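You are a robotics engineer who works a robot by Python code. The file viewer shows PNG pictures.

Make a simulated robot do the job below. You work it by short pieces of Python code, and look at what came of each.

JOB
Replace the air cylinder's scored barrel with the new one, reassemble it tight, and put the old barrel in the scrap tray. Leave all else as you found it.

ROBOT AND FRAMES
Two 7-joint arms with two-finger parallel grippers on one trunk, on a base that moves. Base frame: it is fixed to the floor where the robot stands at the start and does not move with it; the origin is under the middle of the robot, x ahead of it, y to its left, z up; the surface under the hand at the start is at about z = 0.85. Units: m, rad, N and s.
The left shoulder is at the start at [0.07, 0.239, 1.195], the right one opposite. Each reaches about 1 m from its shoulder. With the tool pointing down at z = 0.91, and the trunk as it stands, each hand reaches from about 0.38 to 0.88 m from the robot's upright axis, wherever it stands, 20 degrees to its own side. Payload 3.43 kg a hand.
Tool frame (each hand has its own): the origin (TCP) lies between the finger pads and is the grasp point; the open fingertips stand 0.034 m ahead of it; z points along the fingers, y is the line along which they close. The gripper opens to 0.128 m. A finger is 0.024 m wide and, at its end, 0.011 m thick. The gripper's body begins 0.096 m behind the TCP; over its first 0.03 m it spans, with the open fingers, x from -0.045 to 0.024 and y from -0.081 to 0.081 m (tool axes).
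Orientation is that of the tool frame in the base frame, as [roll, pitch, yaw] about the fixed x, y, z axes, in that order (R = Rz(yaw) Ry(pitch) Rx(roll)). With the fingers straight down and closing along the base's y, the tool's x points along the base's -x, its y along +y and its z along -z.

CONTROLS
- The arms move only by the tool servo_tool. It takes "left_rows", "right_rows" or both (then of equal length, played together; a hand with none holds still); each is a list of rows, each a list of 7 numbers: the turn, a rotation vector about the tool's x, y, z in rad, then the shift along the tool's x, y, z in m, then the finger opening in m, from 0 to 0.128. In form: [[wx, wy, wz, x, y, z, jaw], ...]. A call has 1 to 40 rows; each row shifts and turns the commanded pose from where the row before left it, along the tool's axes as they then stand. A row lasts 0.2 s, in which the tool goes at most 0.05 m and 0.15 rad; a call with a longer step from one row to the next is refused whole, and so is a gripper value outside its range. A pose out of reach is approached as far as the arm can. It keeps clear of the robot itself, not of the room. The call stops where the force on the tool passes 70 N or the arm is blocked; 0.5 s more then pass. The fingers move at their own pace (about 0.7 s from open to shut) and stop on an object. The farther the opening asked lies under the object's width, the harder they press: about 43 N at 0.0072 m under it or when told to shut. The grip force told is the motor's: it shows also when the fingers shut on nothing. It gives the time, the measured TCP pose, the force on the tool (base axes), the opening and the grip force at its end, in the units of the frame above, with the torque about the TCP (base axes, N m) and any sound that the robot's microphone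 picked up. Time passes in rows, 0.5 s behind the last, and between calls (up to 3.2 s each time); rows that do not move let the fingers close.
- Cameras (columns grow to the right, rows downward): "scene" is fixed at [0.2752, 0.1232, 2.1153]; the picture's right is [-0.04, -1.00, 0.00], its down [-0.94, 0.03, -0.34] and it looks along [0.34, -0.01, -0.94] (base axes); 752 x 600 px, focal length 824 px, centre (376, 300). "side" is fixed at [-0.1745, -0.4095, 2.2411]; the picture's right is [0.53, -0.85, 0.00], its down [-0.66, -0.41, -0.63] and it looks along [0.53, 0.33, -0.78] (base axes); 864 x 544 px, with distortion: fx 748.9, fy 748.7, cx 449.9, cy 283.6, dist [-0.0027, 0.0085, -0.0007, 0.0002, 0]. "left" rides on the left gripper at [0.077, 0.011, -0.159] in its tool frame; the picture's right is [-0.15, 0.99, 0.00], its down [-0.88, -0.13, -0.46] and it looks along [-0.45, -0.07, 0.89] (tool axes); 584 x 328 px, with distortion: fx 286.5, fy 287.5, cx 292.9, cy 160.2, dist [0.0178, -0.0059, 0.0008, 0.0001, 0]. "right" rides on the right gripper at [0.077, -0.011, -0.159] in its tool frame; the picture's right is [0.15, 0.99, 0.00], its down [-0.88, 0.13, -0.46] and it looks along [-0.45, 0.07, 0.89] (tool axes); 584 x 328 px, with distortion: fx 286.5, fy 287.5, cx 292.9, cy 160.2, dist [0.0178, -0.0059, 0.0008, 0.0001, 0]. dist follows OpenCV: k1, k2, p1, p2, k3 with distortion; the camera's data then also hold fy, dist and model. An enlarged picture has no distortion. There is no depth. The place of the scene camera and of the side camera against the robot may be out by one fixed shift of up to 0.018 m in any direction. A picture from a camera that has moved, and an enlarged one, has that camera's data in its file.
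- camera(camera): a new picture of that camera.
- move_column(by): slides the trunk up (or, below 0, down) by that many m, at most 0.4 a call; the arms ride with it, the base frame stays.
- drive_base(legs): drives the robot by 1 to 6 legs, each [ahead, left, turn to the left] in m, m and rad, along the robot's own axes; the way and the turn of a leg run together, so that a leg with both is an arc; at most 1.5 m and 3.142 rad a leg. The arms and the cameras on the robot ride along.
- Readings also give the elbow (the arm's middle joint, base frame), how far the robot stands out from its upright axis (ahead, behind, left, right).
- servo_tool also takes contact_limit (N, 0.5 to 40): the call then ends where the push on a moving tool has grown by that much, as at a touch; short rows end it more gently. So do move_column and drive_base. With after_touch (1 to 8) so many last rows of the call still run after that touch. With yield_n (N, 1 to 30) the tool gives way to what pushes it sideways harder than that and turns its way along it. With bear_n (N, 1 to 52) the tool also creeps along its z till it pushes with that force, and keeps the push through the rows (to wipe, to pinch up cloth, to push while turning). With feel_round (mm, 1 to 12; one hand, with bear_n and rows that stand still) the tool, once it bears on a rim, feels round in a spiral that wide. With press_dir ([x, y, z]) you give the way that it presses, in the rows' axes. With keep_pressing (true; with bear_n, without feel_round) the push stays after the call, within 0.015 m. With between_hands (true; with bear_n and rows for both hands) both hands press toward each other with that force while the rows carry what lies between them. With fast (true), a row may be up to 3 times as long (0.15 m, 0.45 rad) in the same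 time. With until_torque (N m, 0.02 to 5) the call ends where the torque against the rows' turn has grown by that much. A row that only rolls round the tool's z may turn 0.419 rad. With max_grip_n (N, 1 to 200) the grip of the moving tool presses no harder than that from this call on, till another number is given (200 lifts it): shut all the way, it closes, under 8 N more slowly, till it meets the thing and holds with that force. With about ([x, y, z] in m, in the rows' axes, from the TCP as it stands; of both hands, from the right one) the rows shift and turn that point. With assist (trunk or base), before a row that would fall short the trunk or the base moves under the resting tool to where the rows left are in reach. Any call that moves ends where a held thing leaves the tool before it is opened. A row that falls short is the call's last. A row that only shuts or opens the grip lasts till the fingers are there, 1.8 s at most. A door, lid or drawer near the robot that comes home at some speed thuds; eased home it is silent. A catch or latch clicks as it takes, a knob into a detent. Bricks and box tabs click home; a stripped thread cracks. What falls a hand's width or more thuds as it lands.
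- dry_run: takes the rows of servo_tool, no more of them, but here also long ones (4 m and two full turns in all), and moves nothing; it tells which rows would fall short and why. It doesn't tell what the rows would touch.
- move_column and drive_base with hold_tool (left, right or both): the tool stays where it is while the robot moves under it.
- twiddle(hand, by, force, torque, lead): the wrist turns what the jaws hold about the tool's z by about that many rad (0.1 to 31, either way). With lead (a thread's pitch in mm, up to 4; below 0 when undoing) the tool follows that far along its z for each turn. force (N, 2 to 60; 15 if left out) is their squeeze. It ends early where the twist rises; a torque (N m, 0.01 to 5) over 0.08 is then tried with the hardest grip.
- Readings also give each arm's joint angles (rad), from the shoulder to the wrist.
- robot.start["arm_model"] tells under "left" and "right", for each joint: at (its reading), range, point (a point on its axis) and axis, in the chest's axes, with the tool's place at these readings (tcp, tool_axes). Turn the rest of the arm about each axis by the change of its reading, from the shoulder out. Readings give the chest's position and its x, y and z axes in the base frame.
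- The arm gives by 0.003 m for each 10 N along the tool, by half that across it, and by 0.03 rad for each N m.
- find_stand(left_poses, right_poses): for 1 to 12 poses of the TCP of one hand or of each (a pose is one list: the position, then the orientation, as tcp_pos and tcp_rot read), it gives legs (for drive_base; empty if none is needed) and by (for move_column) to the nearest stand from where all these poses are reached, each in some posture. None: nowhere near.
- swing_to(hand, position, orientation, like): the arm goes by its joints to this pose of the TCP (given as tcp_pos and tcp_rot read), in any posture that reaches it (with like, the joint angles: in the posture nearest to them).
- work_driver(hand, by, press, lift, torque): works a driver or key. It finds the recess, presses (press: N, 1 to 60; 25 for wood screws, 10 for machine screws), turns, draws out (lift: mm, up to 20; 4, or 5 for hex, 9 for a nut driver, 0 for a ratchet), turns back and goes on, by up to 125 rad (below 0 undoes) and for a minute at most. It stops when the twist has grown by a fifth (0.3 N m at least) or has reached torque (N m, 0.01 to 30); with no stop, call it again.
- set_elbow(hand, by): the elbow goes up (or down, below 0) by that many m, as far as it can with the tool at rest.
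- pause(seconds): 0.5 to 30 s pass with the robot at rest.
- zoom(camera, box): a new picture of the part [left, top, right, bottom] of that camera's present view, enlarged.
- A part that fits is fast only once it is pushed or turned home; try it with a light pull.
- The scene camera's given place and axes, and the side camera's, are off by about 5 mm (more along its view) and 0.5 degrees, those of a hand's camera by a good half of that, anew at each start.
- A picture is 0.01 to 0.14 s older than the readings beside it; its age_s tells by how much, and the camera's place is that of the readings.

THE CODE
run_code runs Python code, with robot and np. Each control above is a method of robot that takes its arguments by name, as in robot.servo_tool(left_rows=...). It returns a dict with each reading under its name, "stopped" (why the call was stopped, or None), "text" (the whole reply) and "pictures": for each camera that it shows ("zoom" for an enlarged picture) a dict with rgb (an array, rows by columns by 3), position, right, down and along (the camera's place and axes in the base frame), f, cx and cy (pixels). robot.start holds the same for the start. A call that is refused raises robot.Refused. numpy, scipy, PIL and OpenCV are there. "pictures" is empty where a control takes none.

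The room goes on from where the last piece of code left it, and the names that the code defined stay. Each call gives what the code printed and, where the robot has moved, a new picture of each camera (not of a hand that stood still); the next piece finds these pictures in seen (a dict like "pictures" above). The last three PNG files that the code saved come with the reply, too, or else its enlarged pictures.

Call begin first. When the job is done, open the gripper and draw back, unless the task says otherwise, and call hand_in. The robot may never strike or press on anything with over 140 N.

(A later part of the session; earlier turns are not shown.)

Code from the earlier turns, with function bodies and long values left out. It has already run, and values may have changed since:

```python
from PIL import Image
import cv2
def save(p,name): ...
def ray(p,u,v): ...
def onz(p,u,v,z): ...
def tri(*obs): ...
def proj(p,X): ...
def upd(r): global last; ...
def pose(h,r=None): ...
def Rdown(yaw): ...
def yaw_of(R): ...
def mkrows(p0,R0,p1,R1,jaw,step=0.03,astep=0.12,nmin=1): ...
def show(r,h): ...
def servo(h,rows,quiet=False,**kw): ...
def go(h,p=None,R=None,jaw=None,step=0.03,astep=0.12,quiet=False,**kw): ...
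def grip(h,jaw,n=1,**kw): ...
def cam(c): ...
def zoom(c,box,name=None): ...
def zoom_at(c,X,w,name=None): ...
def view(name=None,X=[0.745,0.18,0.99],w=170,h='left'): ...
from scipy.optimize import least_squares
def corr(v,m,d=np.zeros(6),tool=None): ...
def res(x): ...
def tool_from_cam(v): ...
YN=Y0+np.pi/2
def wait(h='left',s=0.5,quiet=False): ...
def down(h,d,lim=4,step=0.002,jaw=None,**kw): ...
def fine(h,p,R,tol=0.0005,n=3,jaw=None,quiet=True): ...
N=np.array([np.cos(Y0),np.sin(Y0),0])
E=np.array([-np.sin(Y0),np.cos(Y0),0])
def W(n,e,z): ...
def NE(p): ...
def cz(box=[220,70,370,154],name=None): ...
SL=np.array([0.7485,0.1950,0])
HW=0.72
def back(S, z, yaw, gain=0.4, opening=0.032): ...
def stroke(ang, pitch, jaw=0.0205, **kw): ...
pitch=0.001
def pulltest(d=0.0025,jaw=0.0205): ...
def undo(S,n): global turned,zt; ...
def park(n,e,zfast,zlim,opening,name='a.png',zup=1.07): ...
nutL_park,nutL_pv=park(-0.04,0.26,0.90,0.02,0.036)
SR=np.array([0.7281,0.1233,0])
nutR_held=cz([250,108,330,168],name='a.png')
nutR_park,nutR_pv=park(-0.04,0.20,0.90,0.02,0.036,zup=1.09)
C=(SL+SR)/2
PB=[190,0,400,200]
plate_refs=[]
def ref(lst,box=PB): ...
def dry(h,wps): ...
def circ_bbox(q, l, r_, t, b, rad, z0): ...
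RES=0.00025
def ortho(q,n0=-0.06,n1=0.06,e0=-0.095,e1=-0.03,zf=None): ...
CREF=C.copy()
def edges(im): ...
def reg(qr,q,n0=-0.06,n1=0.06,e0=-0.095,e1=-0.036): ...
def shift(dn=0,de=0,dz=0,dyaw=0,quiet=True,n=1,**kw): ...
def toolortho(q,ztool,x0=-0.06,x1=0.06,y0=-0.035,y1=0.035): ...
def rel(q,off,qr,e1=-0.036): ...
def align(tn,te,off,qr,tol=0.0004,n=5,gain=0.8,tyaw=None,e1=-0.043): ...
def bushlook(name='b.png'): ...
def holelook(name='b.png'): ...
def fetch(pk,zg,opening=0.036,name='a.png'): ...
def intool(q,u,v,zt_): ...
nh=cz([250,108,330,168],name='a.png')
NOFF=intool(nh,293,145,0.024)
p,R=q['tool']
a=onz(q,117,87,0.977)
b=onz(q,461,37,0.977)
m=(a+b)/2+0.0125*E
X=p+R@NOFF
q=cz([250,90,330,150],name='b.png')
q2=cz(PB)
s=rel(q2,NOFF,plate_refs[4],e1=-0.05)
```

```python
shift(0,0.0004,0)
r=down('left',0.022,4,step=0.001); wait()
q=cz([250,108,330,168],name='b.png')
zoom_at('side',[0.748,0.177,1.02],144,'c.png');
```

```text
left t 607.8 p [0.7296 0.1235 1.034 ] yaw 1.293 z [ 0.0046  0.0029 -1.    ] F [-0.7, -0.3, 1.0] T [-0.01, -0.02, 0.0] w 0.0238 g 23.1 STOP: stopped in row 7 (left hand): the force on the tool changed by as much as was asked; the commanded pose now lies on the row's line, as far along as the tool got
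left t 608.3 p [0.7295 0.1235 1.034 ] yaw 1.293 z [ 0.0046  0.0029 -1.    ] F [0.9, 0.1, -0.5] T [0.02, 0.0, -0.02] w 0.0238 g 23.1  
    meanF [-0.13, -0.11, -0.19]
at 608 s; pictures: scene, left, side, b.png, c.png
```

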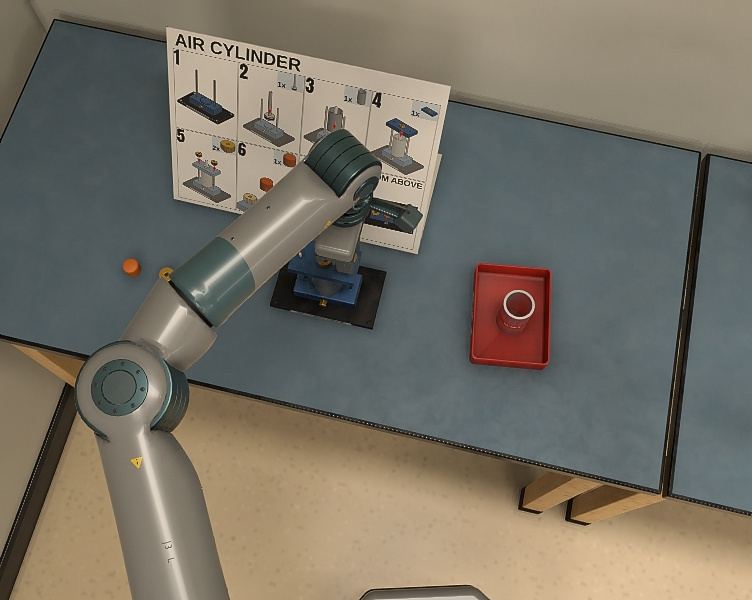

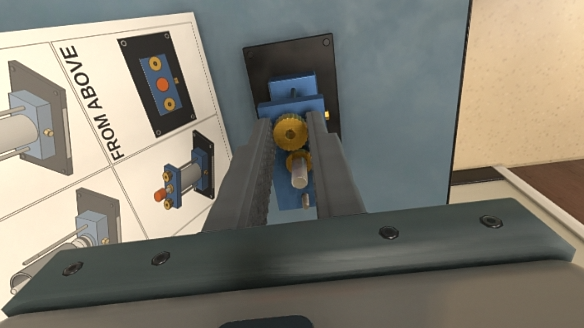

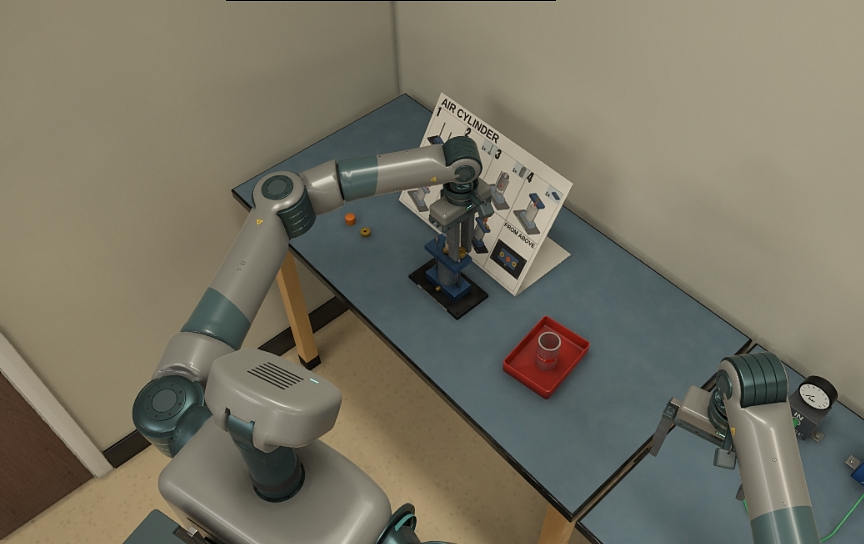

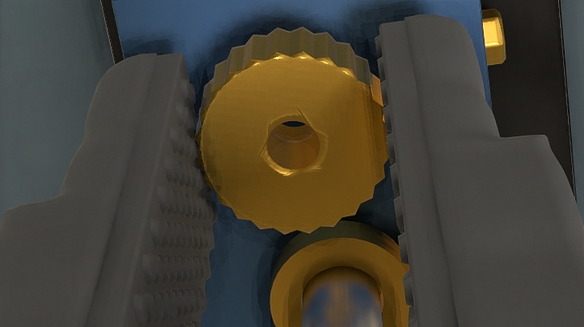

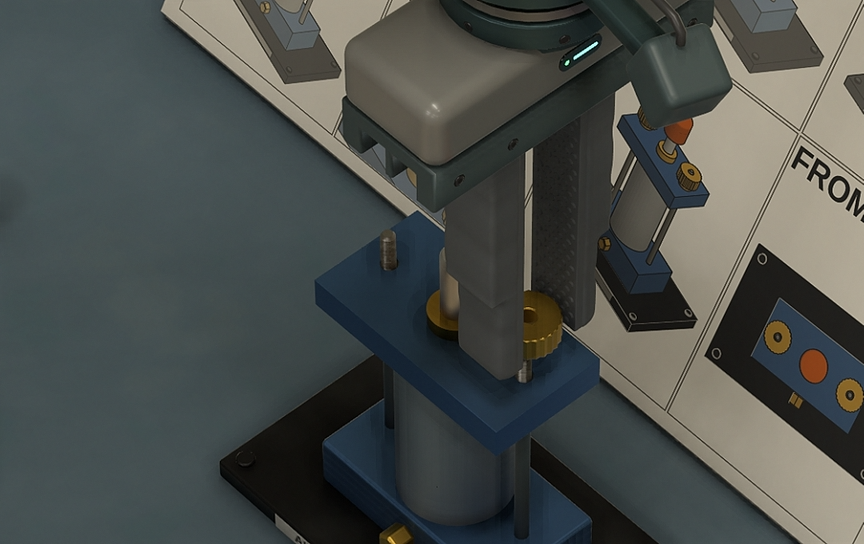

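```python
def nutrel(sign,off):
    q2=cz(PB); s=rel(q2,off,plate_refs[4],e1=-0.05)
    d=np.array([s[0]+0.0005,s[1]-0.0004-sign*0.0367,s[2]]); print('  nut-stud',d,'cc %.2f'%s[4]); return d
d=nutrel(-1,NOFF)
for i in range(4):
    if np.hypot(*d[:2])<0.0005: break
    shift(-0.7*d[0],-0.7*d[1],0,n=2); wait(); d=nutrel(-1,NOFF)
r=down('left',0.018,4,step=0.001); wait(); d=nutrel(-1,NOFF)
q=cz([250,108,330,168],name='b.png')
zoom_at('side',[0.748,0.177,1.02],144,'c.png');
```

```text
nut-stud [ 0.0013 -0.0002  0.9954] cc 0.75
left t 610.0 p [0.7298 0.1248 1.0339] yaw 1.291 z [ 0.0044 -0.0013 -1.    ] F [-0.6, -1.1, 1.0] T [-0.06, 0.06, -0.02] w 0.0238 g 22.9  
    meanF [-1.2, -1.38, 0.48]
  nut-stud [0.0002 0.0011 0.9945] cc 0.76
left t 611.0 p [0.7299 0.1249 1.034 ] yaw 1.291 z [ 0.005   0.0007 -1.    ] F [-1.2, -1.0, 0.2] T [-0.03, 0.07, 0.0] w 0.0238 g 23.1  
    meanF [-0.63, -1.49, 0.74]
  nut-stud [0.0002 0.0012 0.9946] cc 0.76
left t 612.7 p [0.7277 0.1241 1.0351] yaw 1.293 z [ 0.0033  0.0022 -1.    ] F [-0.1, 0.4, -0.6] T [-0.01, 0.01, 0.04] w 0.0238 g 22.8  
    meanF [-0.76, 0.04, -0.37]
  nut-stud [-0.0012  0.      0.9943] cc 0.74
left t 613.6 p [0.7277 0.1241 1.035 ] yaw 1.293 z [ 0.0033  0.0022 -1.    ] F [0.1, -0.5, -1.0] T [0.02, 0.01, 0.01] w 0.0238 g 23.2  
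    meanF [0.13, -0.19, -0.45]
  nut-stud [-0.0012  0.      0.9943] cc 0.75
left t 617.1 p [0.7284 0.1259 1.0215] yaw 1.293 z [ 0.0003 -0.0011 -1.    ] F [-0.1, 1.0, 0.5] T [0.12, 0.09, 0.02] w 0.0238 g 22.4 STOP: stopped in row 15 (left hand): the force on the tool changed by as much as was asked; the commanded pose now lies on the row's line, as far along as the tool got
left t 617.6 p [0.7284 0.1258 1.0215] yaw 1.293 z [ 0.0003 -0.0011 -1.    ] F [-1.0, 2.2, 0.8] T [0.13, 0.11, -0.02] w 0.0238 g 22.8  
    meanF [-0.41, 1.38, -0.03]
  nut-stud [-0.0006 -0.0003  0.9824] cc 0.75
at 618 s; pictures: scene, left, side, b.png, c.png
```

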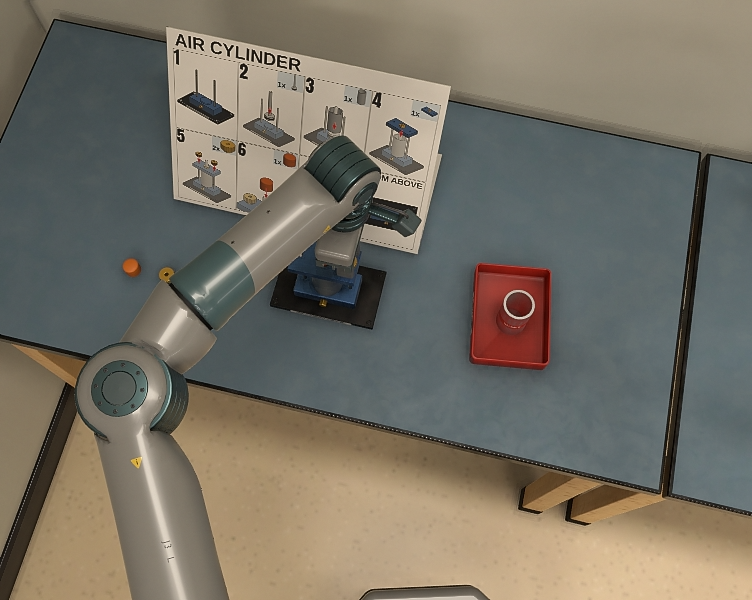

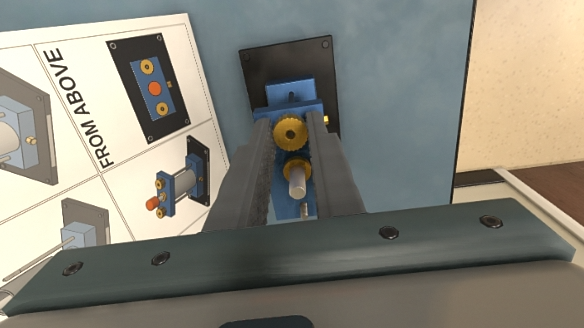

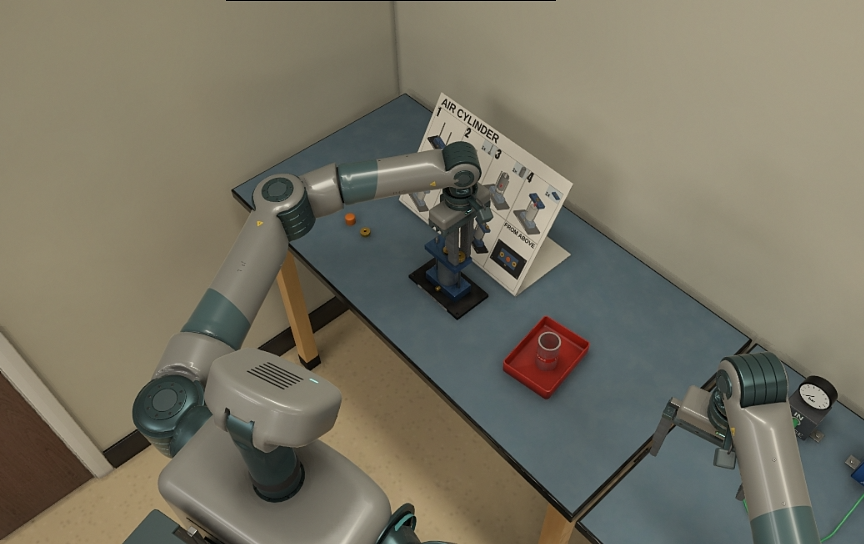

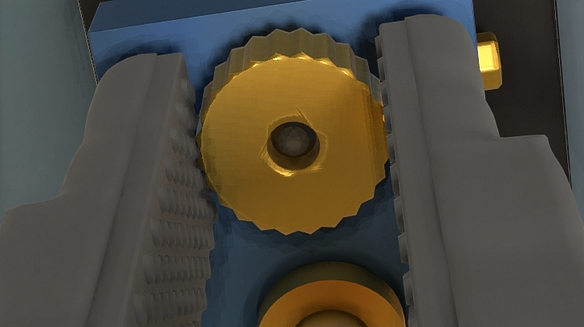

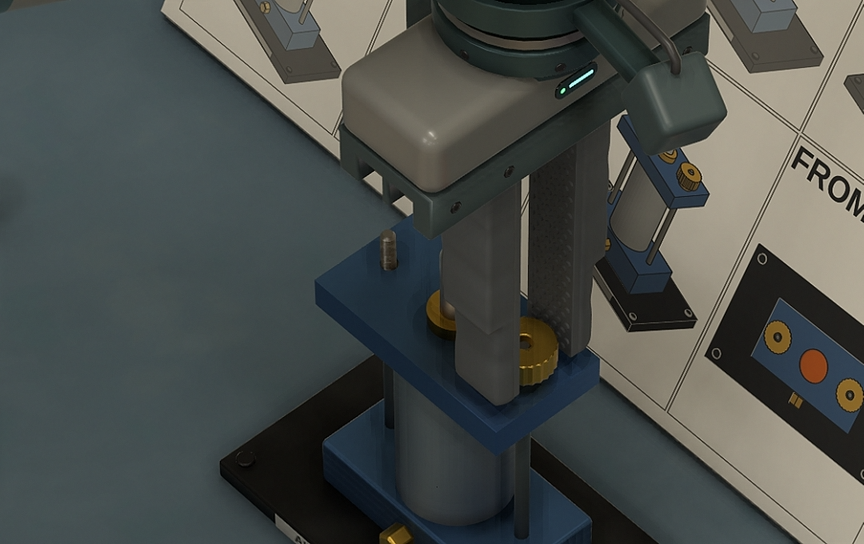

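```python
ab=[0.0011,-0.0003,0.03]
r=servo('left',[[0,0,-0.12,0,0,0,0.0]]*6,bear_n=4,about=ab)
r=servo('left',[[0,0,0.12,0,0,0,0.0]]*12+[[0,0,0,0,0,0,0.0]]*2,bear_n=4,about=ab,until_torque=0.15)
print(r['text'][:600])
q=cz([250,108,330,168],name='a.png')
zt=1.0195; turned=0
for i in range(3):
    back(SR,zt,YN+HW)
    rows=[[0,0,0,0,0,0,0.0205]]*2+[[0,0,0,0,0,0.0008,0.0205]]+[[0,0,0.24,0,0,0.00004,0.0205]]*6+[[0,0,0,0,0,0,0.0205]]*2
    r=servo('left',rows); turned+=1.44; zt-=0.00023
    servo('left',[[0,0,0,0,0,-0.0008,0.0205]],quiet=True)
print('free?',pulltest())
q=cz([250,108,330,168],name='b.png')
zoom_at('side',[0.748,0.177,1.02],144,'c.png');
```

```text
left t 619.5 p [0.728  0.1234 1.0202] yaw 2.008 z [ 0.0068 -0.0013 -1.    ] F [2.4, 1.5, 2.5] T [0.03, -0.03, -0.11] w 0.0238 g 22.0  
left t 622.5 p [0.7273 0.1229 1.0199] yaw 0.569 z [ 0.0013 -0.0058 -1.    ] F [-6.0, -0.4, 3.6] T [0.0, 0.19, 0.04] w 0.0238 g 22.2  
time_s: 622.5
left_tcp_pos: [0.7273, 0.1229, 1.0199]
left_tcp_rot: [-3.136, -0.002, -2.573]
left_contact_force: [-6.0, -0.4, 3.6]
left_mean force: [-5.41, -0.61, 3.86]
left_wrist_torque: [0.0, 0.19, 0.04]
left_grip_width: 0.0238
left_grip_force: 22.2
left_joint angles: [1.646, 0.361, -1.525, 1.22, -1.527, 1.655, -1.709]
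left_elbow: [0.4809, 0.3567, 1.2264]
right_tcp_pos: [0.4478, -0.4798, 1.163]
right_tcp_rot: [3.14, -0.002, 3.141]
right_contact_force: [0.0, 0.0, 0.7]
right_mean force: [-0.12, -0.15, -0.24]
right_wrist_torque: [-0.01, 0.0, -0.01]
right_grip_width: 0.1282
right_grip_force: 0.0

left t 628.6 p [0.7278 0.123  1.0188] yaw 0.575 z [-0.0022  0.0016 -1.    ] F [-2.2, -0.4, 2.6] T [0.02, 0.06, 0.07] w 0.024 g 21.0  
left t 634.3 p [0.7278 0.1247 1.0185] yaw 0.574 z [-0.0025  0.0003 -1.    ] F [-4.4, 0.3, -0.1] T [0.04, 0.19, 0.0] w 0.0238 g 16.8  
left t 640.7 p [0.7277 0.1239 1.017 ] yaw 0.579 z [-0.0005 -0.001  -1.    ] F [-0.5, 3.6, 1.0] T [-0.02, -0.08, 0.02] w 0.0235 g 16.3  
     pull -5.99 1.017
free? False
at 642 s; pictures: scene, left, side, a.png, b.png, c.png
```

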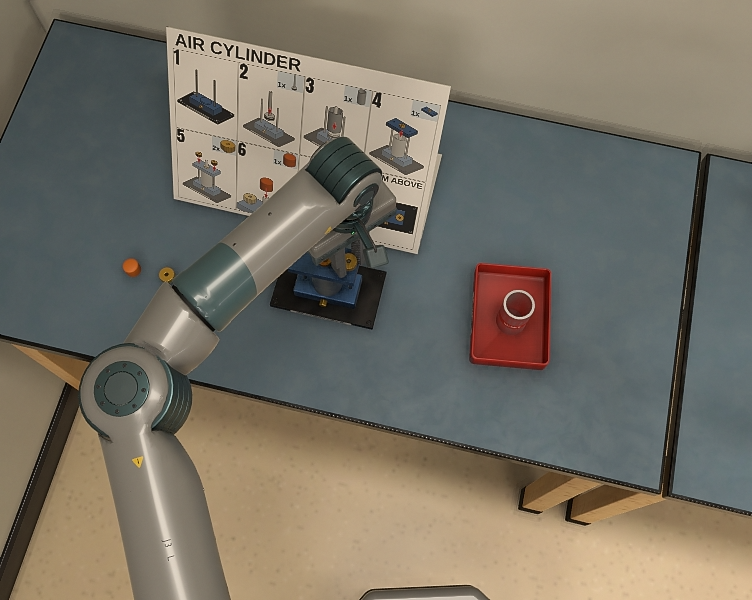

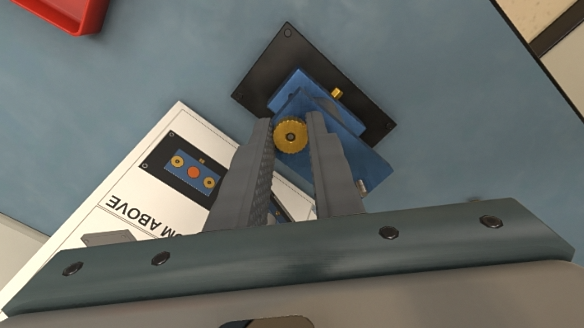

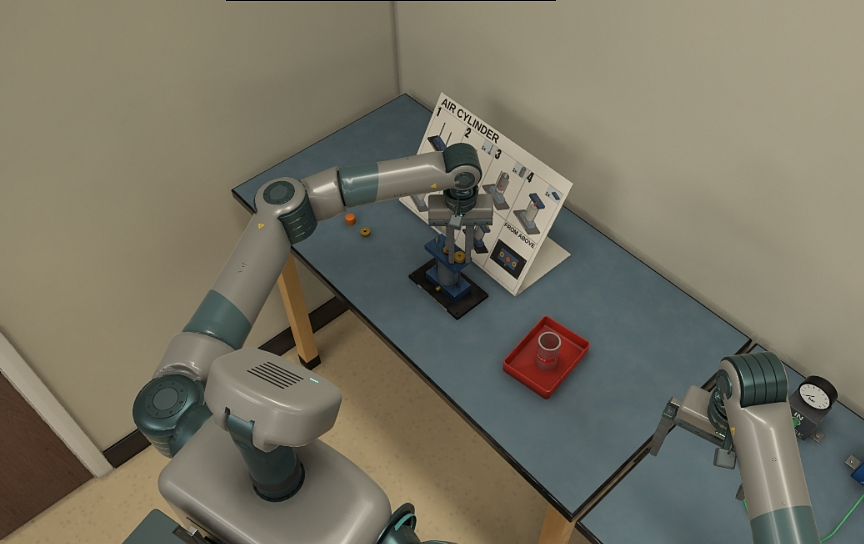

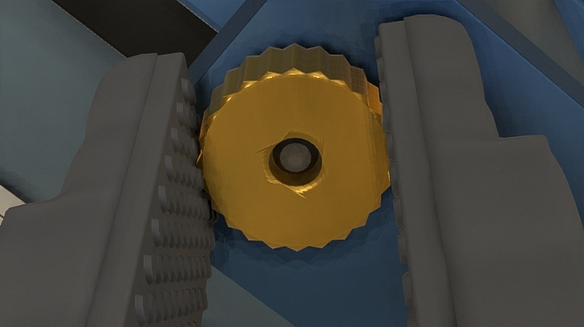

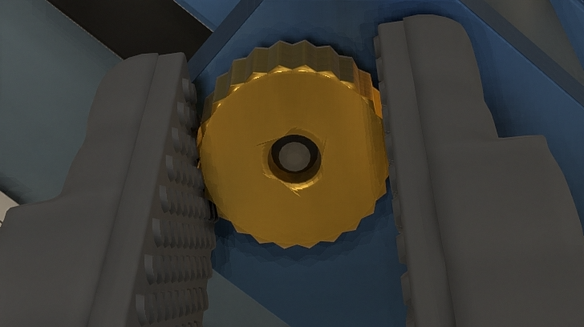

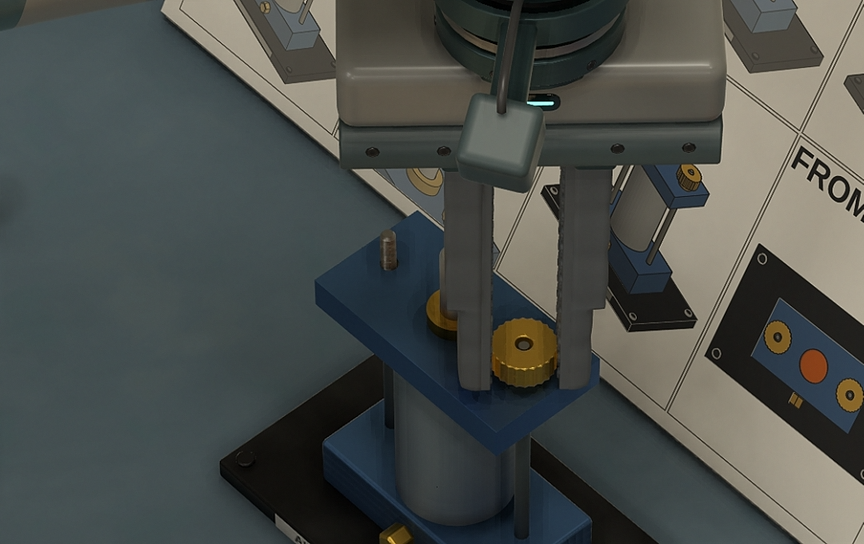

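```python
turned=5.76
def rundown(S,n,lim=0.11):
    global turned,zt
    for i in range(n):
        back(S,zt,YN+HW)
        grip('left',0.0205,n=2,quiet=True)
        y0=yaw_of(pose('left')[1])
        rows=[[0,0,0.144,0,0,0.000023,0.0205]]*10+[[0,0,0,0,0,0,0.0205]]*2
        r=servo('left',rows,quiet=True,until_torque=lim)
        p,R=pose('left'); d=y0-yaw_of(R); turned+=d; zt=max(1.0155,zt-0.001*d/6.283)
        print('p',p,'d %.2f tot %.1f'%(d,turned),'F',r['left_contact_force'],'Tz',r['left_wrist_torque'][2],r['left_grip_force'],r['stopped'] or '',[l for l in r['text'].split('\n') if 'sound' in l.lower()] or '')
        if r['stopped']: return 'stop'
print(rundown(SR,16))
q=cz([250,108,330,168],name='b.png')
zoom_at('side',[0.748,0.177,1.02],144,'c.png');
```

```text
p [0.7275 0.1233 1.0181] d 1.44 tot 7.2 F [-1.8, 2.5, -0.5] Tz 0.02 20.7  
p [0.7257 0.1233 1.0191] d 1.44 tot 8.6 F [-2.0, -0.4, 0.0] Tz 0.03 20.9  
p [0.7276 0.1231 1.0186] d 1.44 tot 10.1 F [-1.8, 0.7, 0.4] Tz 0.02 17.1  
p [0.7288 0.1247 1.0192] d 1.44 tot 11.5 F [0.6, 2.7, 2.6] Tz 0.01 16.8  
p [0.7274 0.1238 1.0171] d 1.44 tot 13.0 F [-2.5, 2.1, 0.2] Tz 0.02 20.7  
p [0.7274 0.1242 1.0178] d 1.43 tot 14.4 F [-0.7, -0.6, -0.4] Tz 0.04 20.7  
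p [0.7282 0.1244 1.0183] d 1.44 tot 15.8 F [1.0, 2.7, -0.1] Tz 0.02 16.3  
p [0.7276 0.1241 1.0168] d 1.44 tot 17.3 F [2.6, 2.3, 0.2] Tz 0.02 16.4  
p [0.7277 0.1227 1.0163] d 1.44 tot 18.7 F [-0.8, 3.4, -0.1] Tz 0.05 20.5  
p [0.7271 0.1233 1.0161] d 1.44 tot 20.2 F [-7.3, 0.8, -0.6] Tz 0.06 20.8  
p [0.7264 0.1227 1.0165] d 1.45 tot 21.6 F [-5.8, 3.1, 0.6] Tz 0.04 16.3  
p [0.7266 0.1235 1.0161] d 1.44 tot 23.0 F [-4.2, 3.5, -0.5] Tz 0.03 16.8  
p [0.7275 0.1243 1.0162] d 1.44 tot 24.5 F [-1.9, 1.8, 0.7] Tz 0.03 20.8  
p [0.727  0.1241 1.0164] d 1.44 tot 25.9 F [-2.2, -0.2, 0.0] Tz 0.01 21.2  
p [0.7285 0.124  1.0152] d 1.44 tot 27.4 F [-2.3, 2.9, -0.2] Tz 0.06 16.6  
p [0.7279 0.123  1.0139] d 1.44 tot 28.8 F [-4.8, 3.2, -0.8] Tz 0.09 16.9  
None
at 745 s; pictures: scene, left, side, b.png, c.png
```

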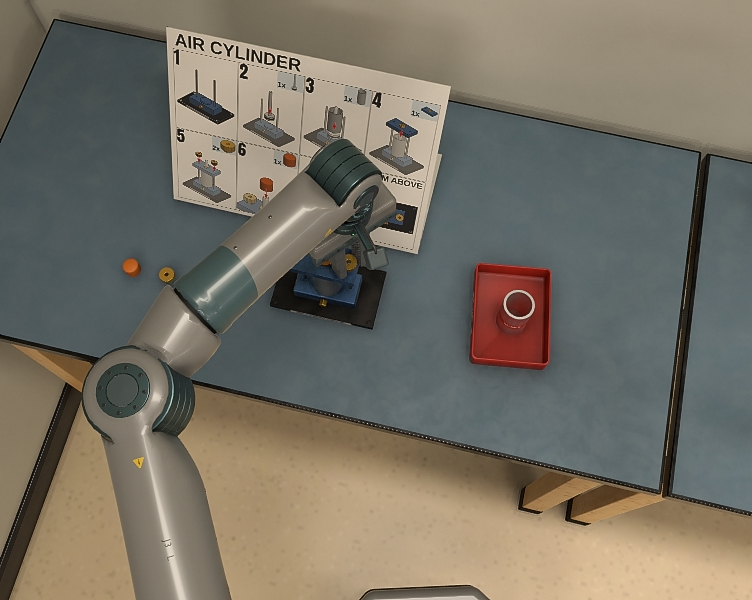

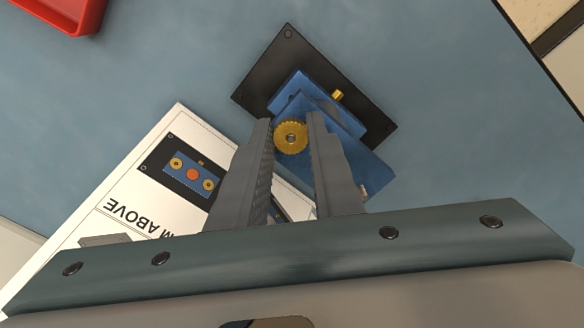

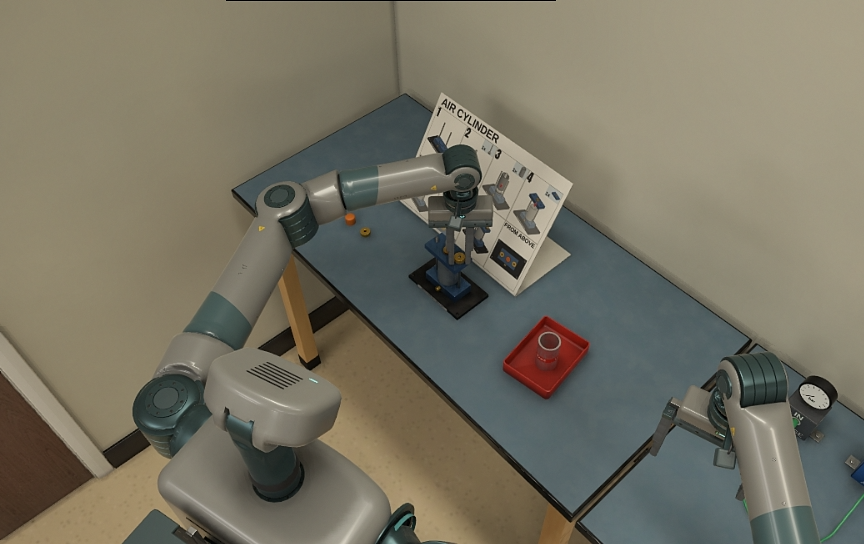

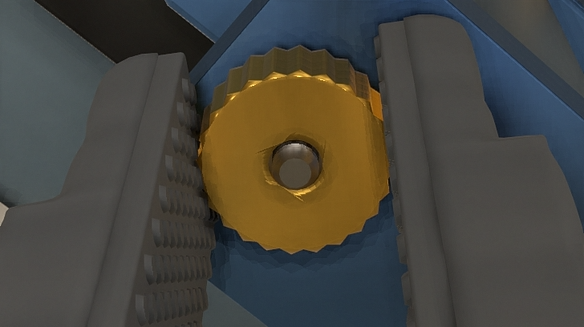

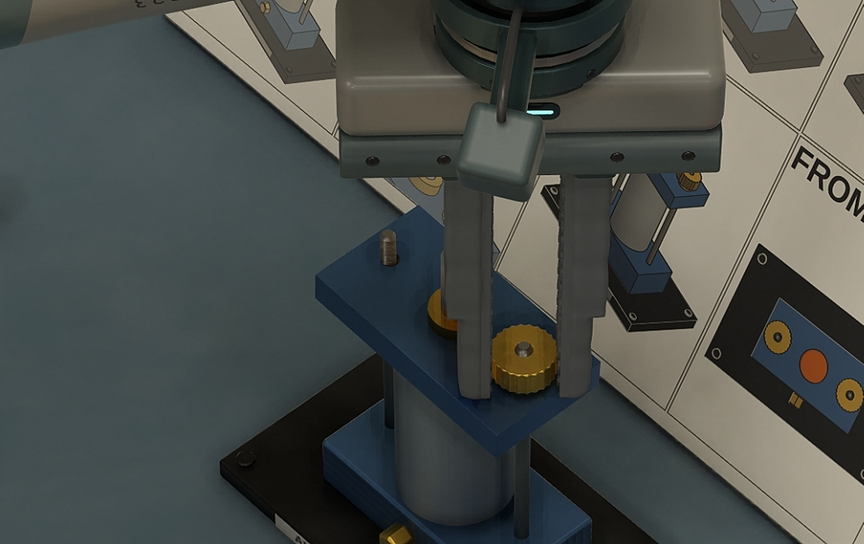

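```python
r=stroke(2*HW,pitch); turned-=1.44
for i in range(2):
    back(SR,1.0157,YN-HW); r=stroke(2*HW,pitch); turned-=1.44
back(SR,1.016,YN)
q=cz([250,108,330,168],name='b.png')
go('left',SR+[0,0,1.09],YN,step=0.02); print(turned)
turnedR=turned
zoom_at('side',[0.748,0.177,1.02],144,'c.png');
```

```text
p [0.7276 0.1231 1.0142] yaw 2.01 F [-0.93, 2.34, -0.07] Tz -0.06 w 0.0236 g 16.4  
p [0.7293 0.1226 1.0172] yaw 2.02 F [-0.7, 0.63, -0.08] Tz -0.02 w 0.0239 g 20.7  
p [0.729  0.1247 1.0165] yaw 2.02 F [1.33, 2.02, 0.49] Tz -0.04 w 0.0242 g 20.7  
left t 760.4 p [0.7267 0.1236 1.0925] yaw 1.289 z [ 0.0044  0.006  -1.    ] F [0.4, 0.1, -0.1] T [-0.02, -0.02, -0.01] w 0.0322 g 0.0  
24.479042592863134
at 760 s; pictures: scene, left, side, b.png, c.png
```

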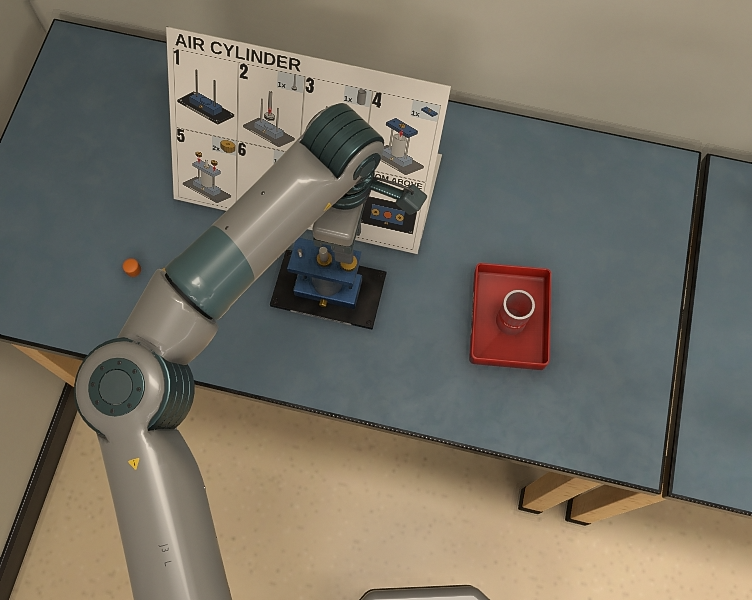

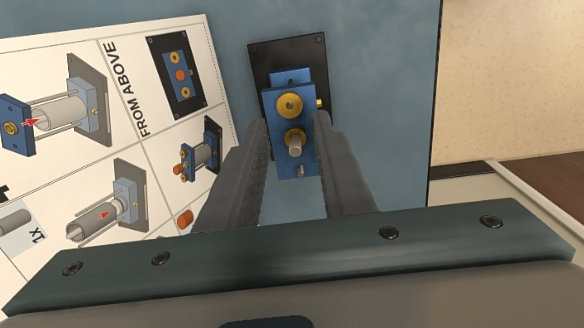

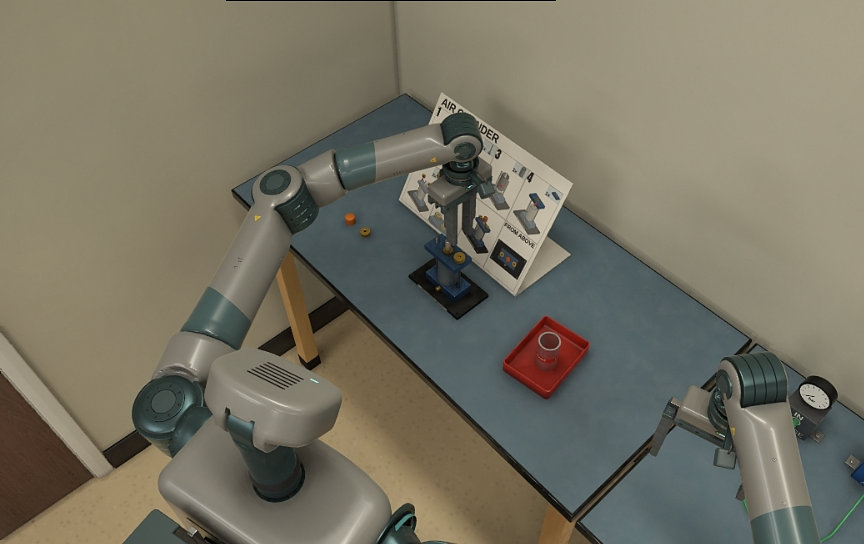

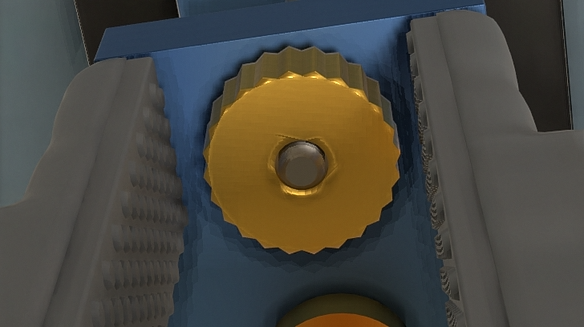

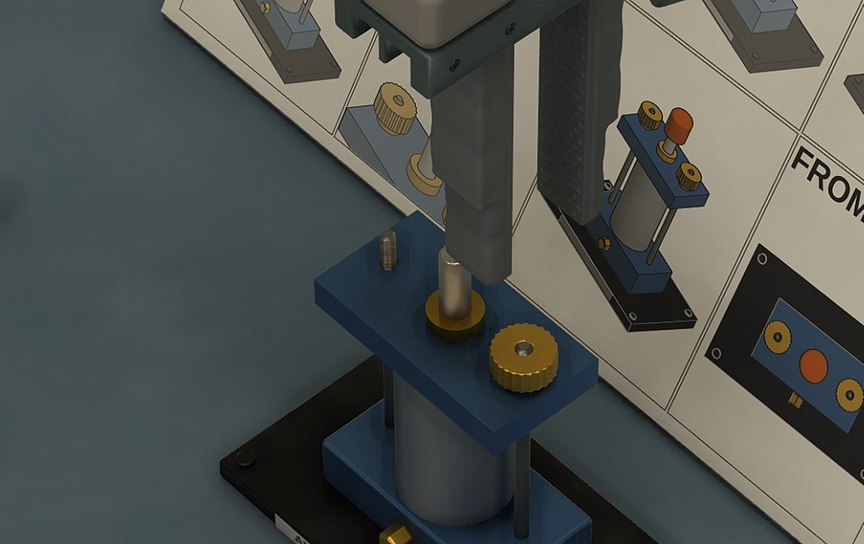

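```python
flat_side=zoom_at('side',[0.748,0.177,1.02],144)
q=fetch(nutL_park,0.888)
grip('left',0.0,max_grip_n=25); wait(s=1)
nz=pose('left')[0][2]
r=down('left',-0.02,8,step=0.002)
nh=cz([250,108,330,168],name='a.png')
p=pose('left')[0]
go('left',[p[0],p[1],1.09],YN,quiet=True)
go('left',SL+[0,0,1.09],YN,quiet=True)
fine('left',SL+[0,0,1.045],YN,tol=0.0007)
q=cz([230,50,350,150],name='b.png')
zoom_at('side',[0.748,0.177,1.02],144,'c.png');
```

```text
left t 769.6 p [0.7709 0.422  0.906 ] yaw 1.291 z [-0.0057  0.0006 -1.    ] F [-0.1, 0.6, 0.4] T [0.01, 0.0, -0.02] w 0.036 g 0.0  
left t 773.6 p [0.7714 0.423  0.8878] yaw 1.291 z [ 0.0021  0.0015 -1.    ] F [-0.3, -0.2, 0.7] T [0.01, 0.0, -0.01] w 0.036 g 0.0  
left t 774.3 p [0.7714 0.4225 0.888 ] yaw 1.291 z [-0.      0.0021 -1.    ] F [-0.7, 0.1, 1.4] T [0.03, 0.01, 0.02] w 0.0237 g 19.6  
left t 775.3 p [0.7717 0.4232 0.8879] yaw 1.291 z [-0.001   0.0024 -1.    ] F [0.2, 0.7, 0.2] T [0.03, 0.04, 0.03] w 0.0236 g 25.8  
    meanF [0.04, -0.29, 0.12]
left t 777.7 p [0.771  0.423  0.9079] yaw 1.291 z [-0.001   0.0024 -1.    ] F [0.6, -0.5, 0.1] T [-0.03, 0.01, -0.01] w 0.0236 g 25.4  
left t 786.8 p [0.7477 0.1957 1.0454] yaw 1.291 z [-0.0013  0.0014 -1.    ] F [0.4, 0.4, -1.3] T [0.0, -0.02, 0.02] w 0.0236 g 25.7
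at 787 s; pictures: scene, left, side, a.png, b.png, c.png
```

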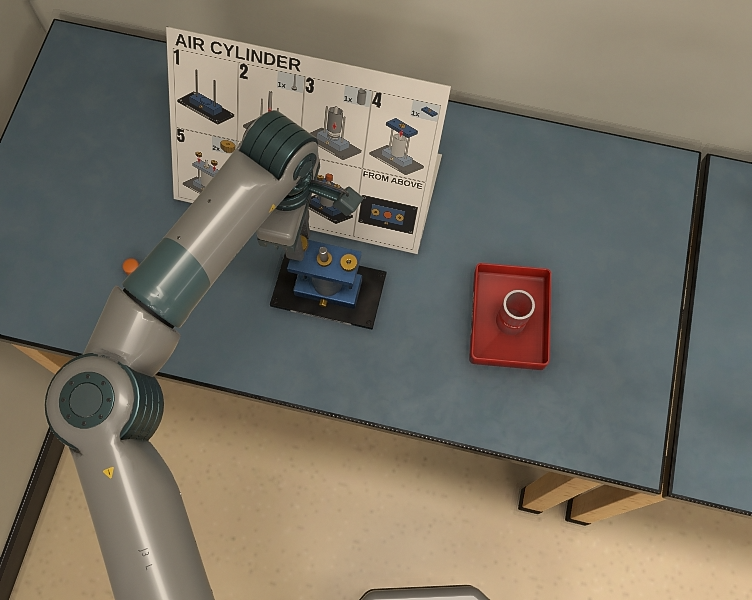

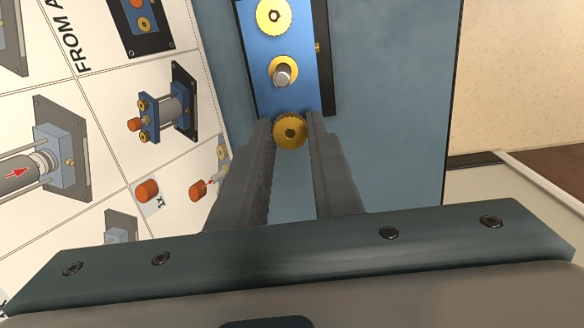

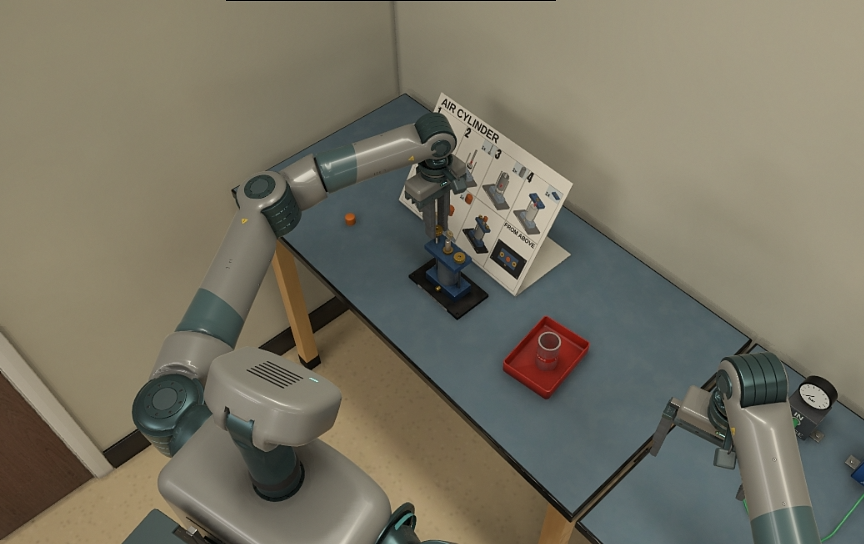

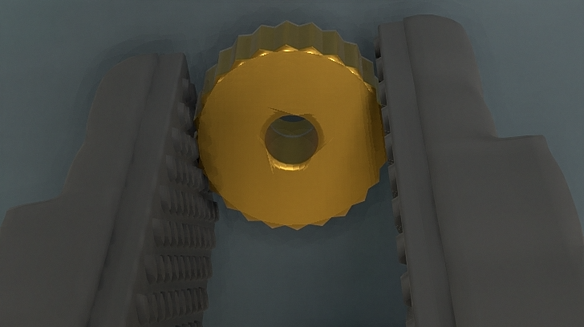

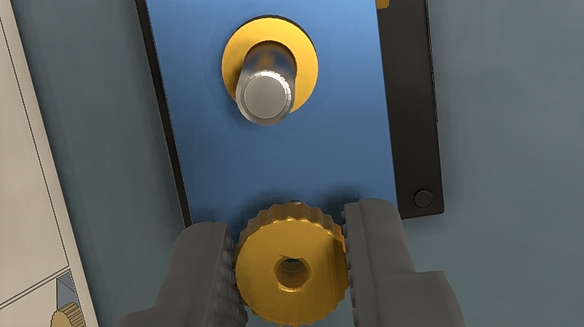

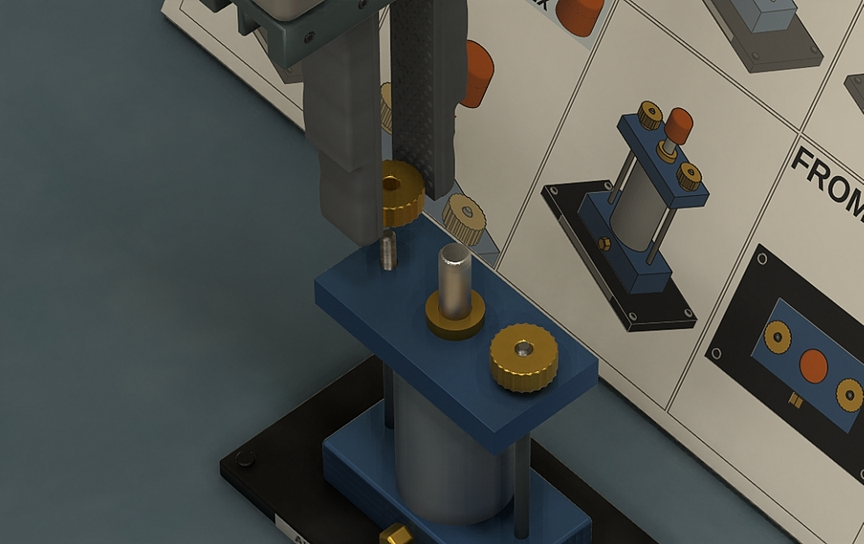

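```python
NOFF=intool(nh,292,139,0.023); NOFF[2]=0.038; print(NOFF)
def bushpos(q,dbg=None):
    im=ortho(q,-0.016,0.016,-0.016,0.016,zf=0.983).astype(int)
    m=((im[...,0]-im[...,2]>70)&(im[...,1]>80)).astype(np.uint8)
    m=cv2.morphologyEx(m,cv2.MORPH_OPEN,np.ones((3,3)))
    cs,_=cv2.findContours(m,cv2.RETR_EXTERNAL,cv2.CHAIN_APPROX_NONE); pts=np.vstack([c[:,0] for c in cs]).astype(float)
    pts=pts[np.linalg.norm(pts-64,axis=1)>34]
    s=least_squares(lambda x:np.linalg.norm(pts-x[:2],axis=1)-x[2],[64,64,43],loss='cauchy',f_scale=0.7)
    if dbg:
        o=cv2.resize(im.astype(np.uint8),None,fx=4,fy=4); cv2.circle(o,(int(s.x[0]*4+2),int(s.x[1]*4+2)),int(s.x[2]*4),(0,255,0),1); Image.fromarray(o).save(dbg)
    return CREF+(s.x[0]*RES-0.016)*N+(s.x[1]*RES-0.016)*E, s.x[2]*RES
def nutrelL(dbg=None):
    q=cz([230,40,350,150]); b,rad=bushpos(q,dbg); p,R=q['tool']; X=p+R@NOFF
    d=np.array([(X-b)@N,(X-b)@E-0.0367,X[2]]); print('  nut-stud',d,'r %.4f'%rad); return d
d=nutrelL('a.png')
shift(-0.8*d[0],-0.8*d[1],-0.009,n=6); wait(); d=nutrelL('b.png')
zoom_at('side',[0.748,0.177,1.02],144,'c.png');
```

```text
[ 0.0023 -0.0003  0.038 ]
  nut-stud [-0.0001 -0.0018  1.0073] r 0.0108
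left t 788.9 p [0.7501 0.1955 1.0368] yaw 1.291 z [-0.0013  0.0014 -1.    ] F [-0.5, 0.3, -0.1] T [0.0, 0.0, 0.01] w 0.0236 g 25.1  
    meanF [0.14, 0.11, -0.7]
  nut-stud [ 0.0008 -0.0018  0.999 ] r 0.0108
at 789 s; pictures: scene, left, side, a.png, b.png, c.png
```

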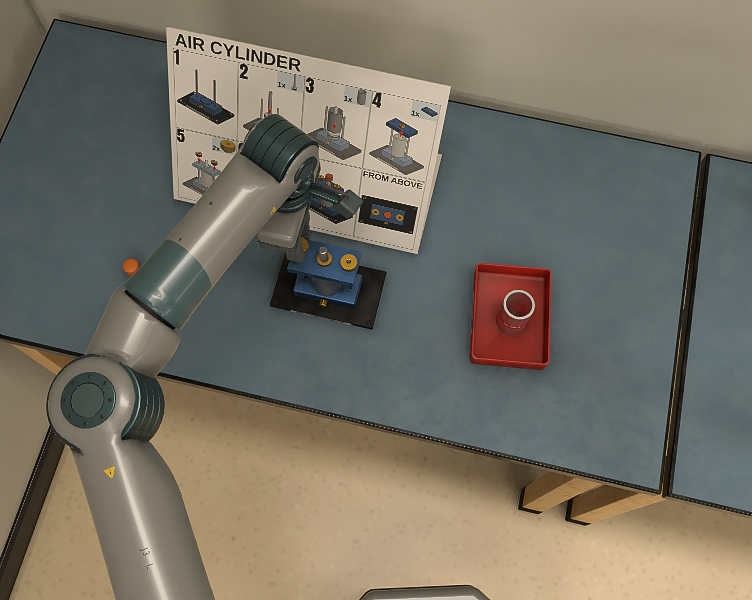

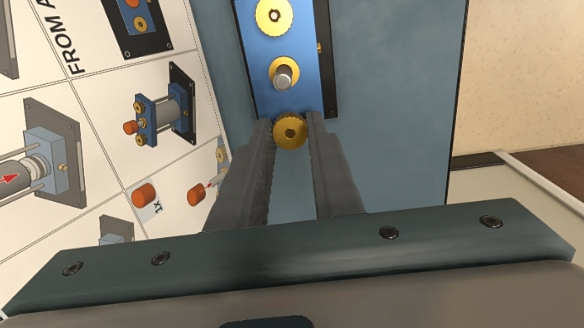

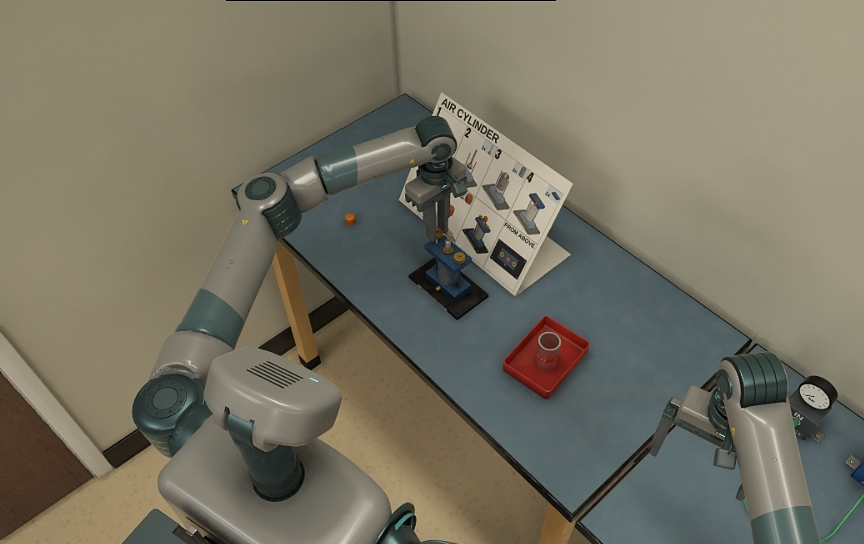

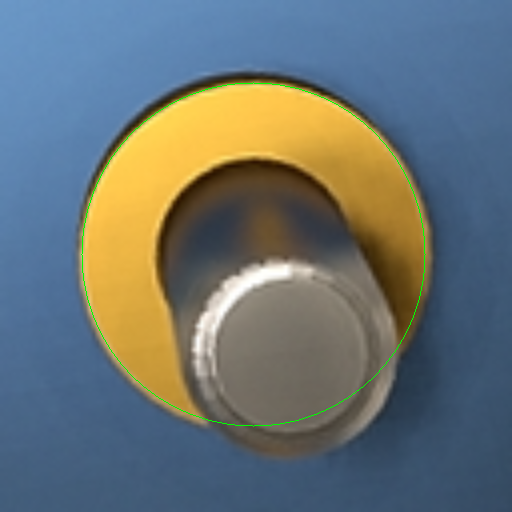

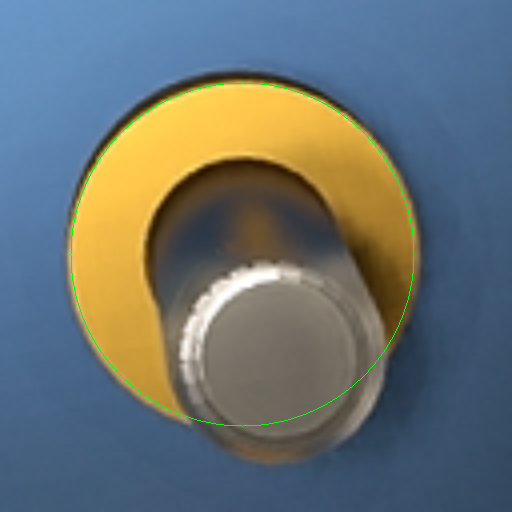

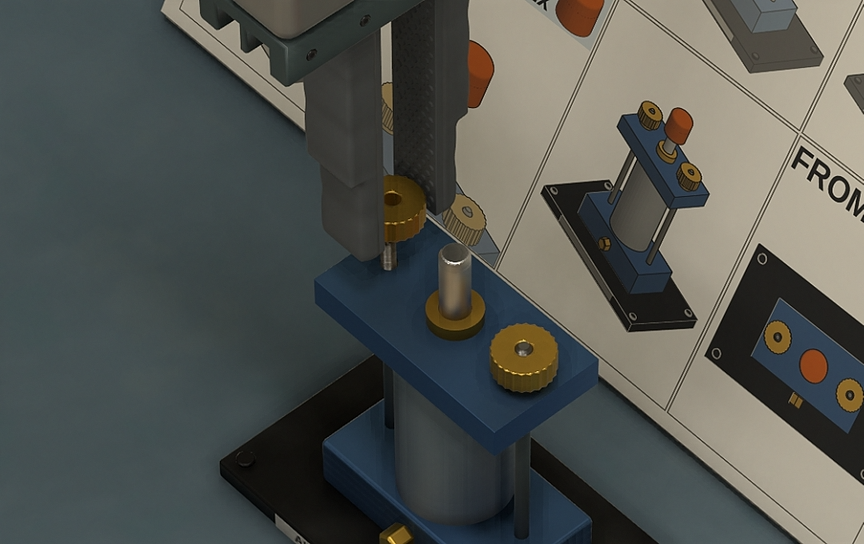

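```python
for i in range(5):
    if np.hypot(*d[:2])<0.0005 and d[2]<0.998: break
    dz=-0.001 if d[2]>0.9965 else 0
    shift(-0.6*d[0],-0.6*d[1],dz,n=2); wait(quiet=True); d=nutrelL()
r=down('left',0.02,4,step=0.001); wait(); d=nutrelL()
q=cz([250,108,330,168],name='b.png')
zoom_at('side',[0.748,0.177,1.02],144,'c.png');
```

```text
nut-stud [ 0.0009 -0.0006  0.999 ] r 0.0108
  nut-stud [-0.0004  0.0004  0.9969] r 0.0107
  nut-stud [ 0.0003 -0.0005  0.996 ] r 0.0108
  nut-stud [-0.0006  0.0005  0.9956] r 0.0108
  nut-stud [-0.0003  0.0006  0.9955] r 0.0108
left t 798.8 p [0.7494 0.1963 1.0197] yaw 1.288 z [-0.0012  0.0014 -1.    ] F [-1.7, -0.1, -0.7] T [-0.02, 0.08, -0.04] w 0.0236 g 25.0 STOP: stopped in row 18 (left hand): the force on the tool changed by as much as was asked; the commanded pose now lies on the row's line, as far along as the tool got
left t 799.3 p [0.7494 0.1963 1.0197] yaw 1.289 z [-0.0036  0.0042 -1.    ] F [-1.3, -0.2, -0.3] T [-0.05, 0.05, -0.02] w 0.0236 g 25.1  
    meanF [-0.81, -0.24, -0.02]
  nut-stud [-0.0005 -0.0003  0.9823] r 0.0108
at 799 s; pictures: scene, left, side, b.png, c.png
```

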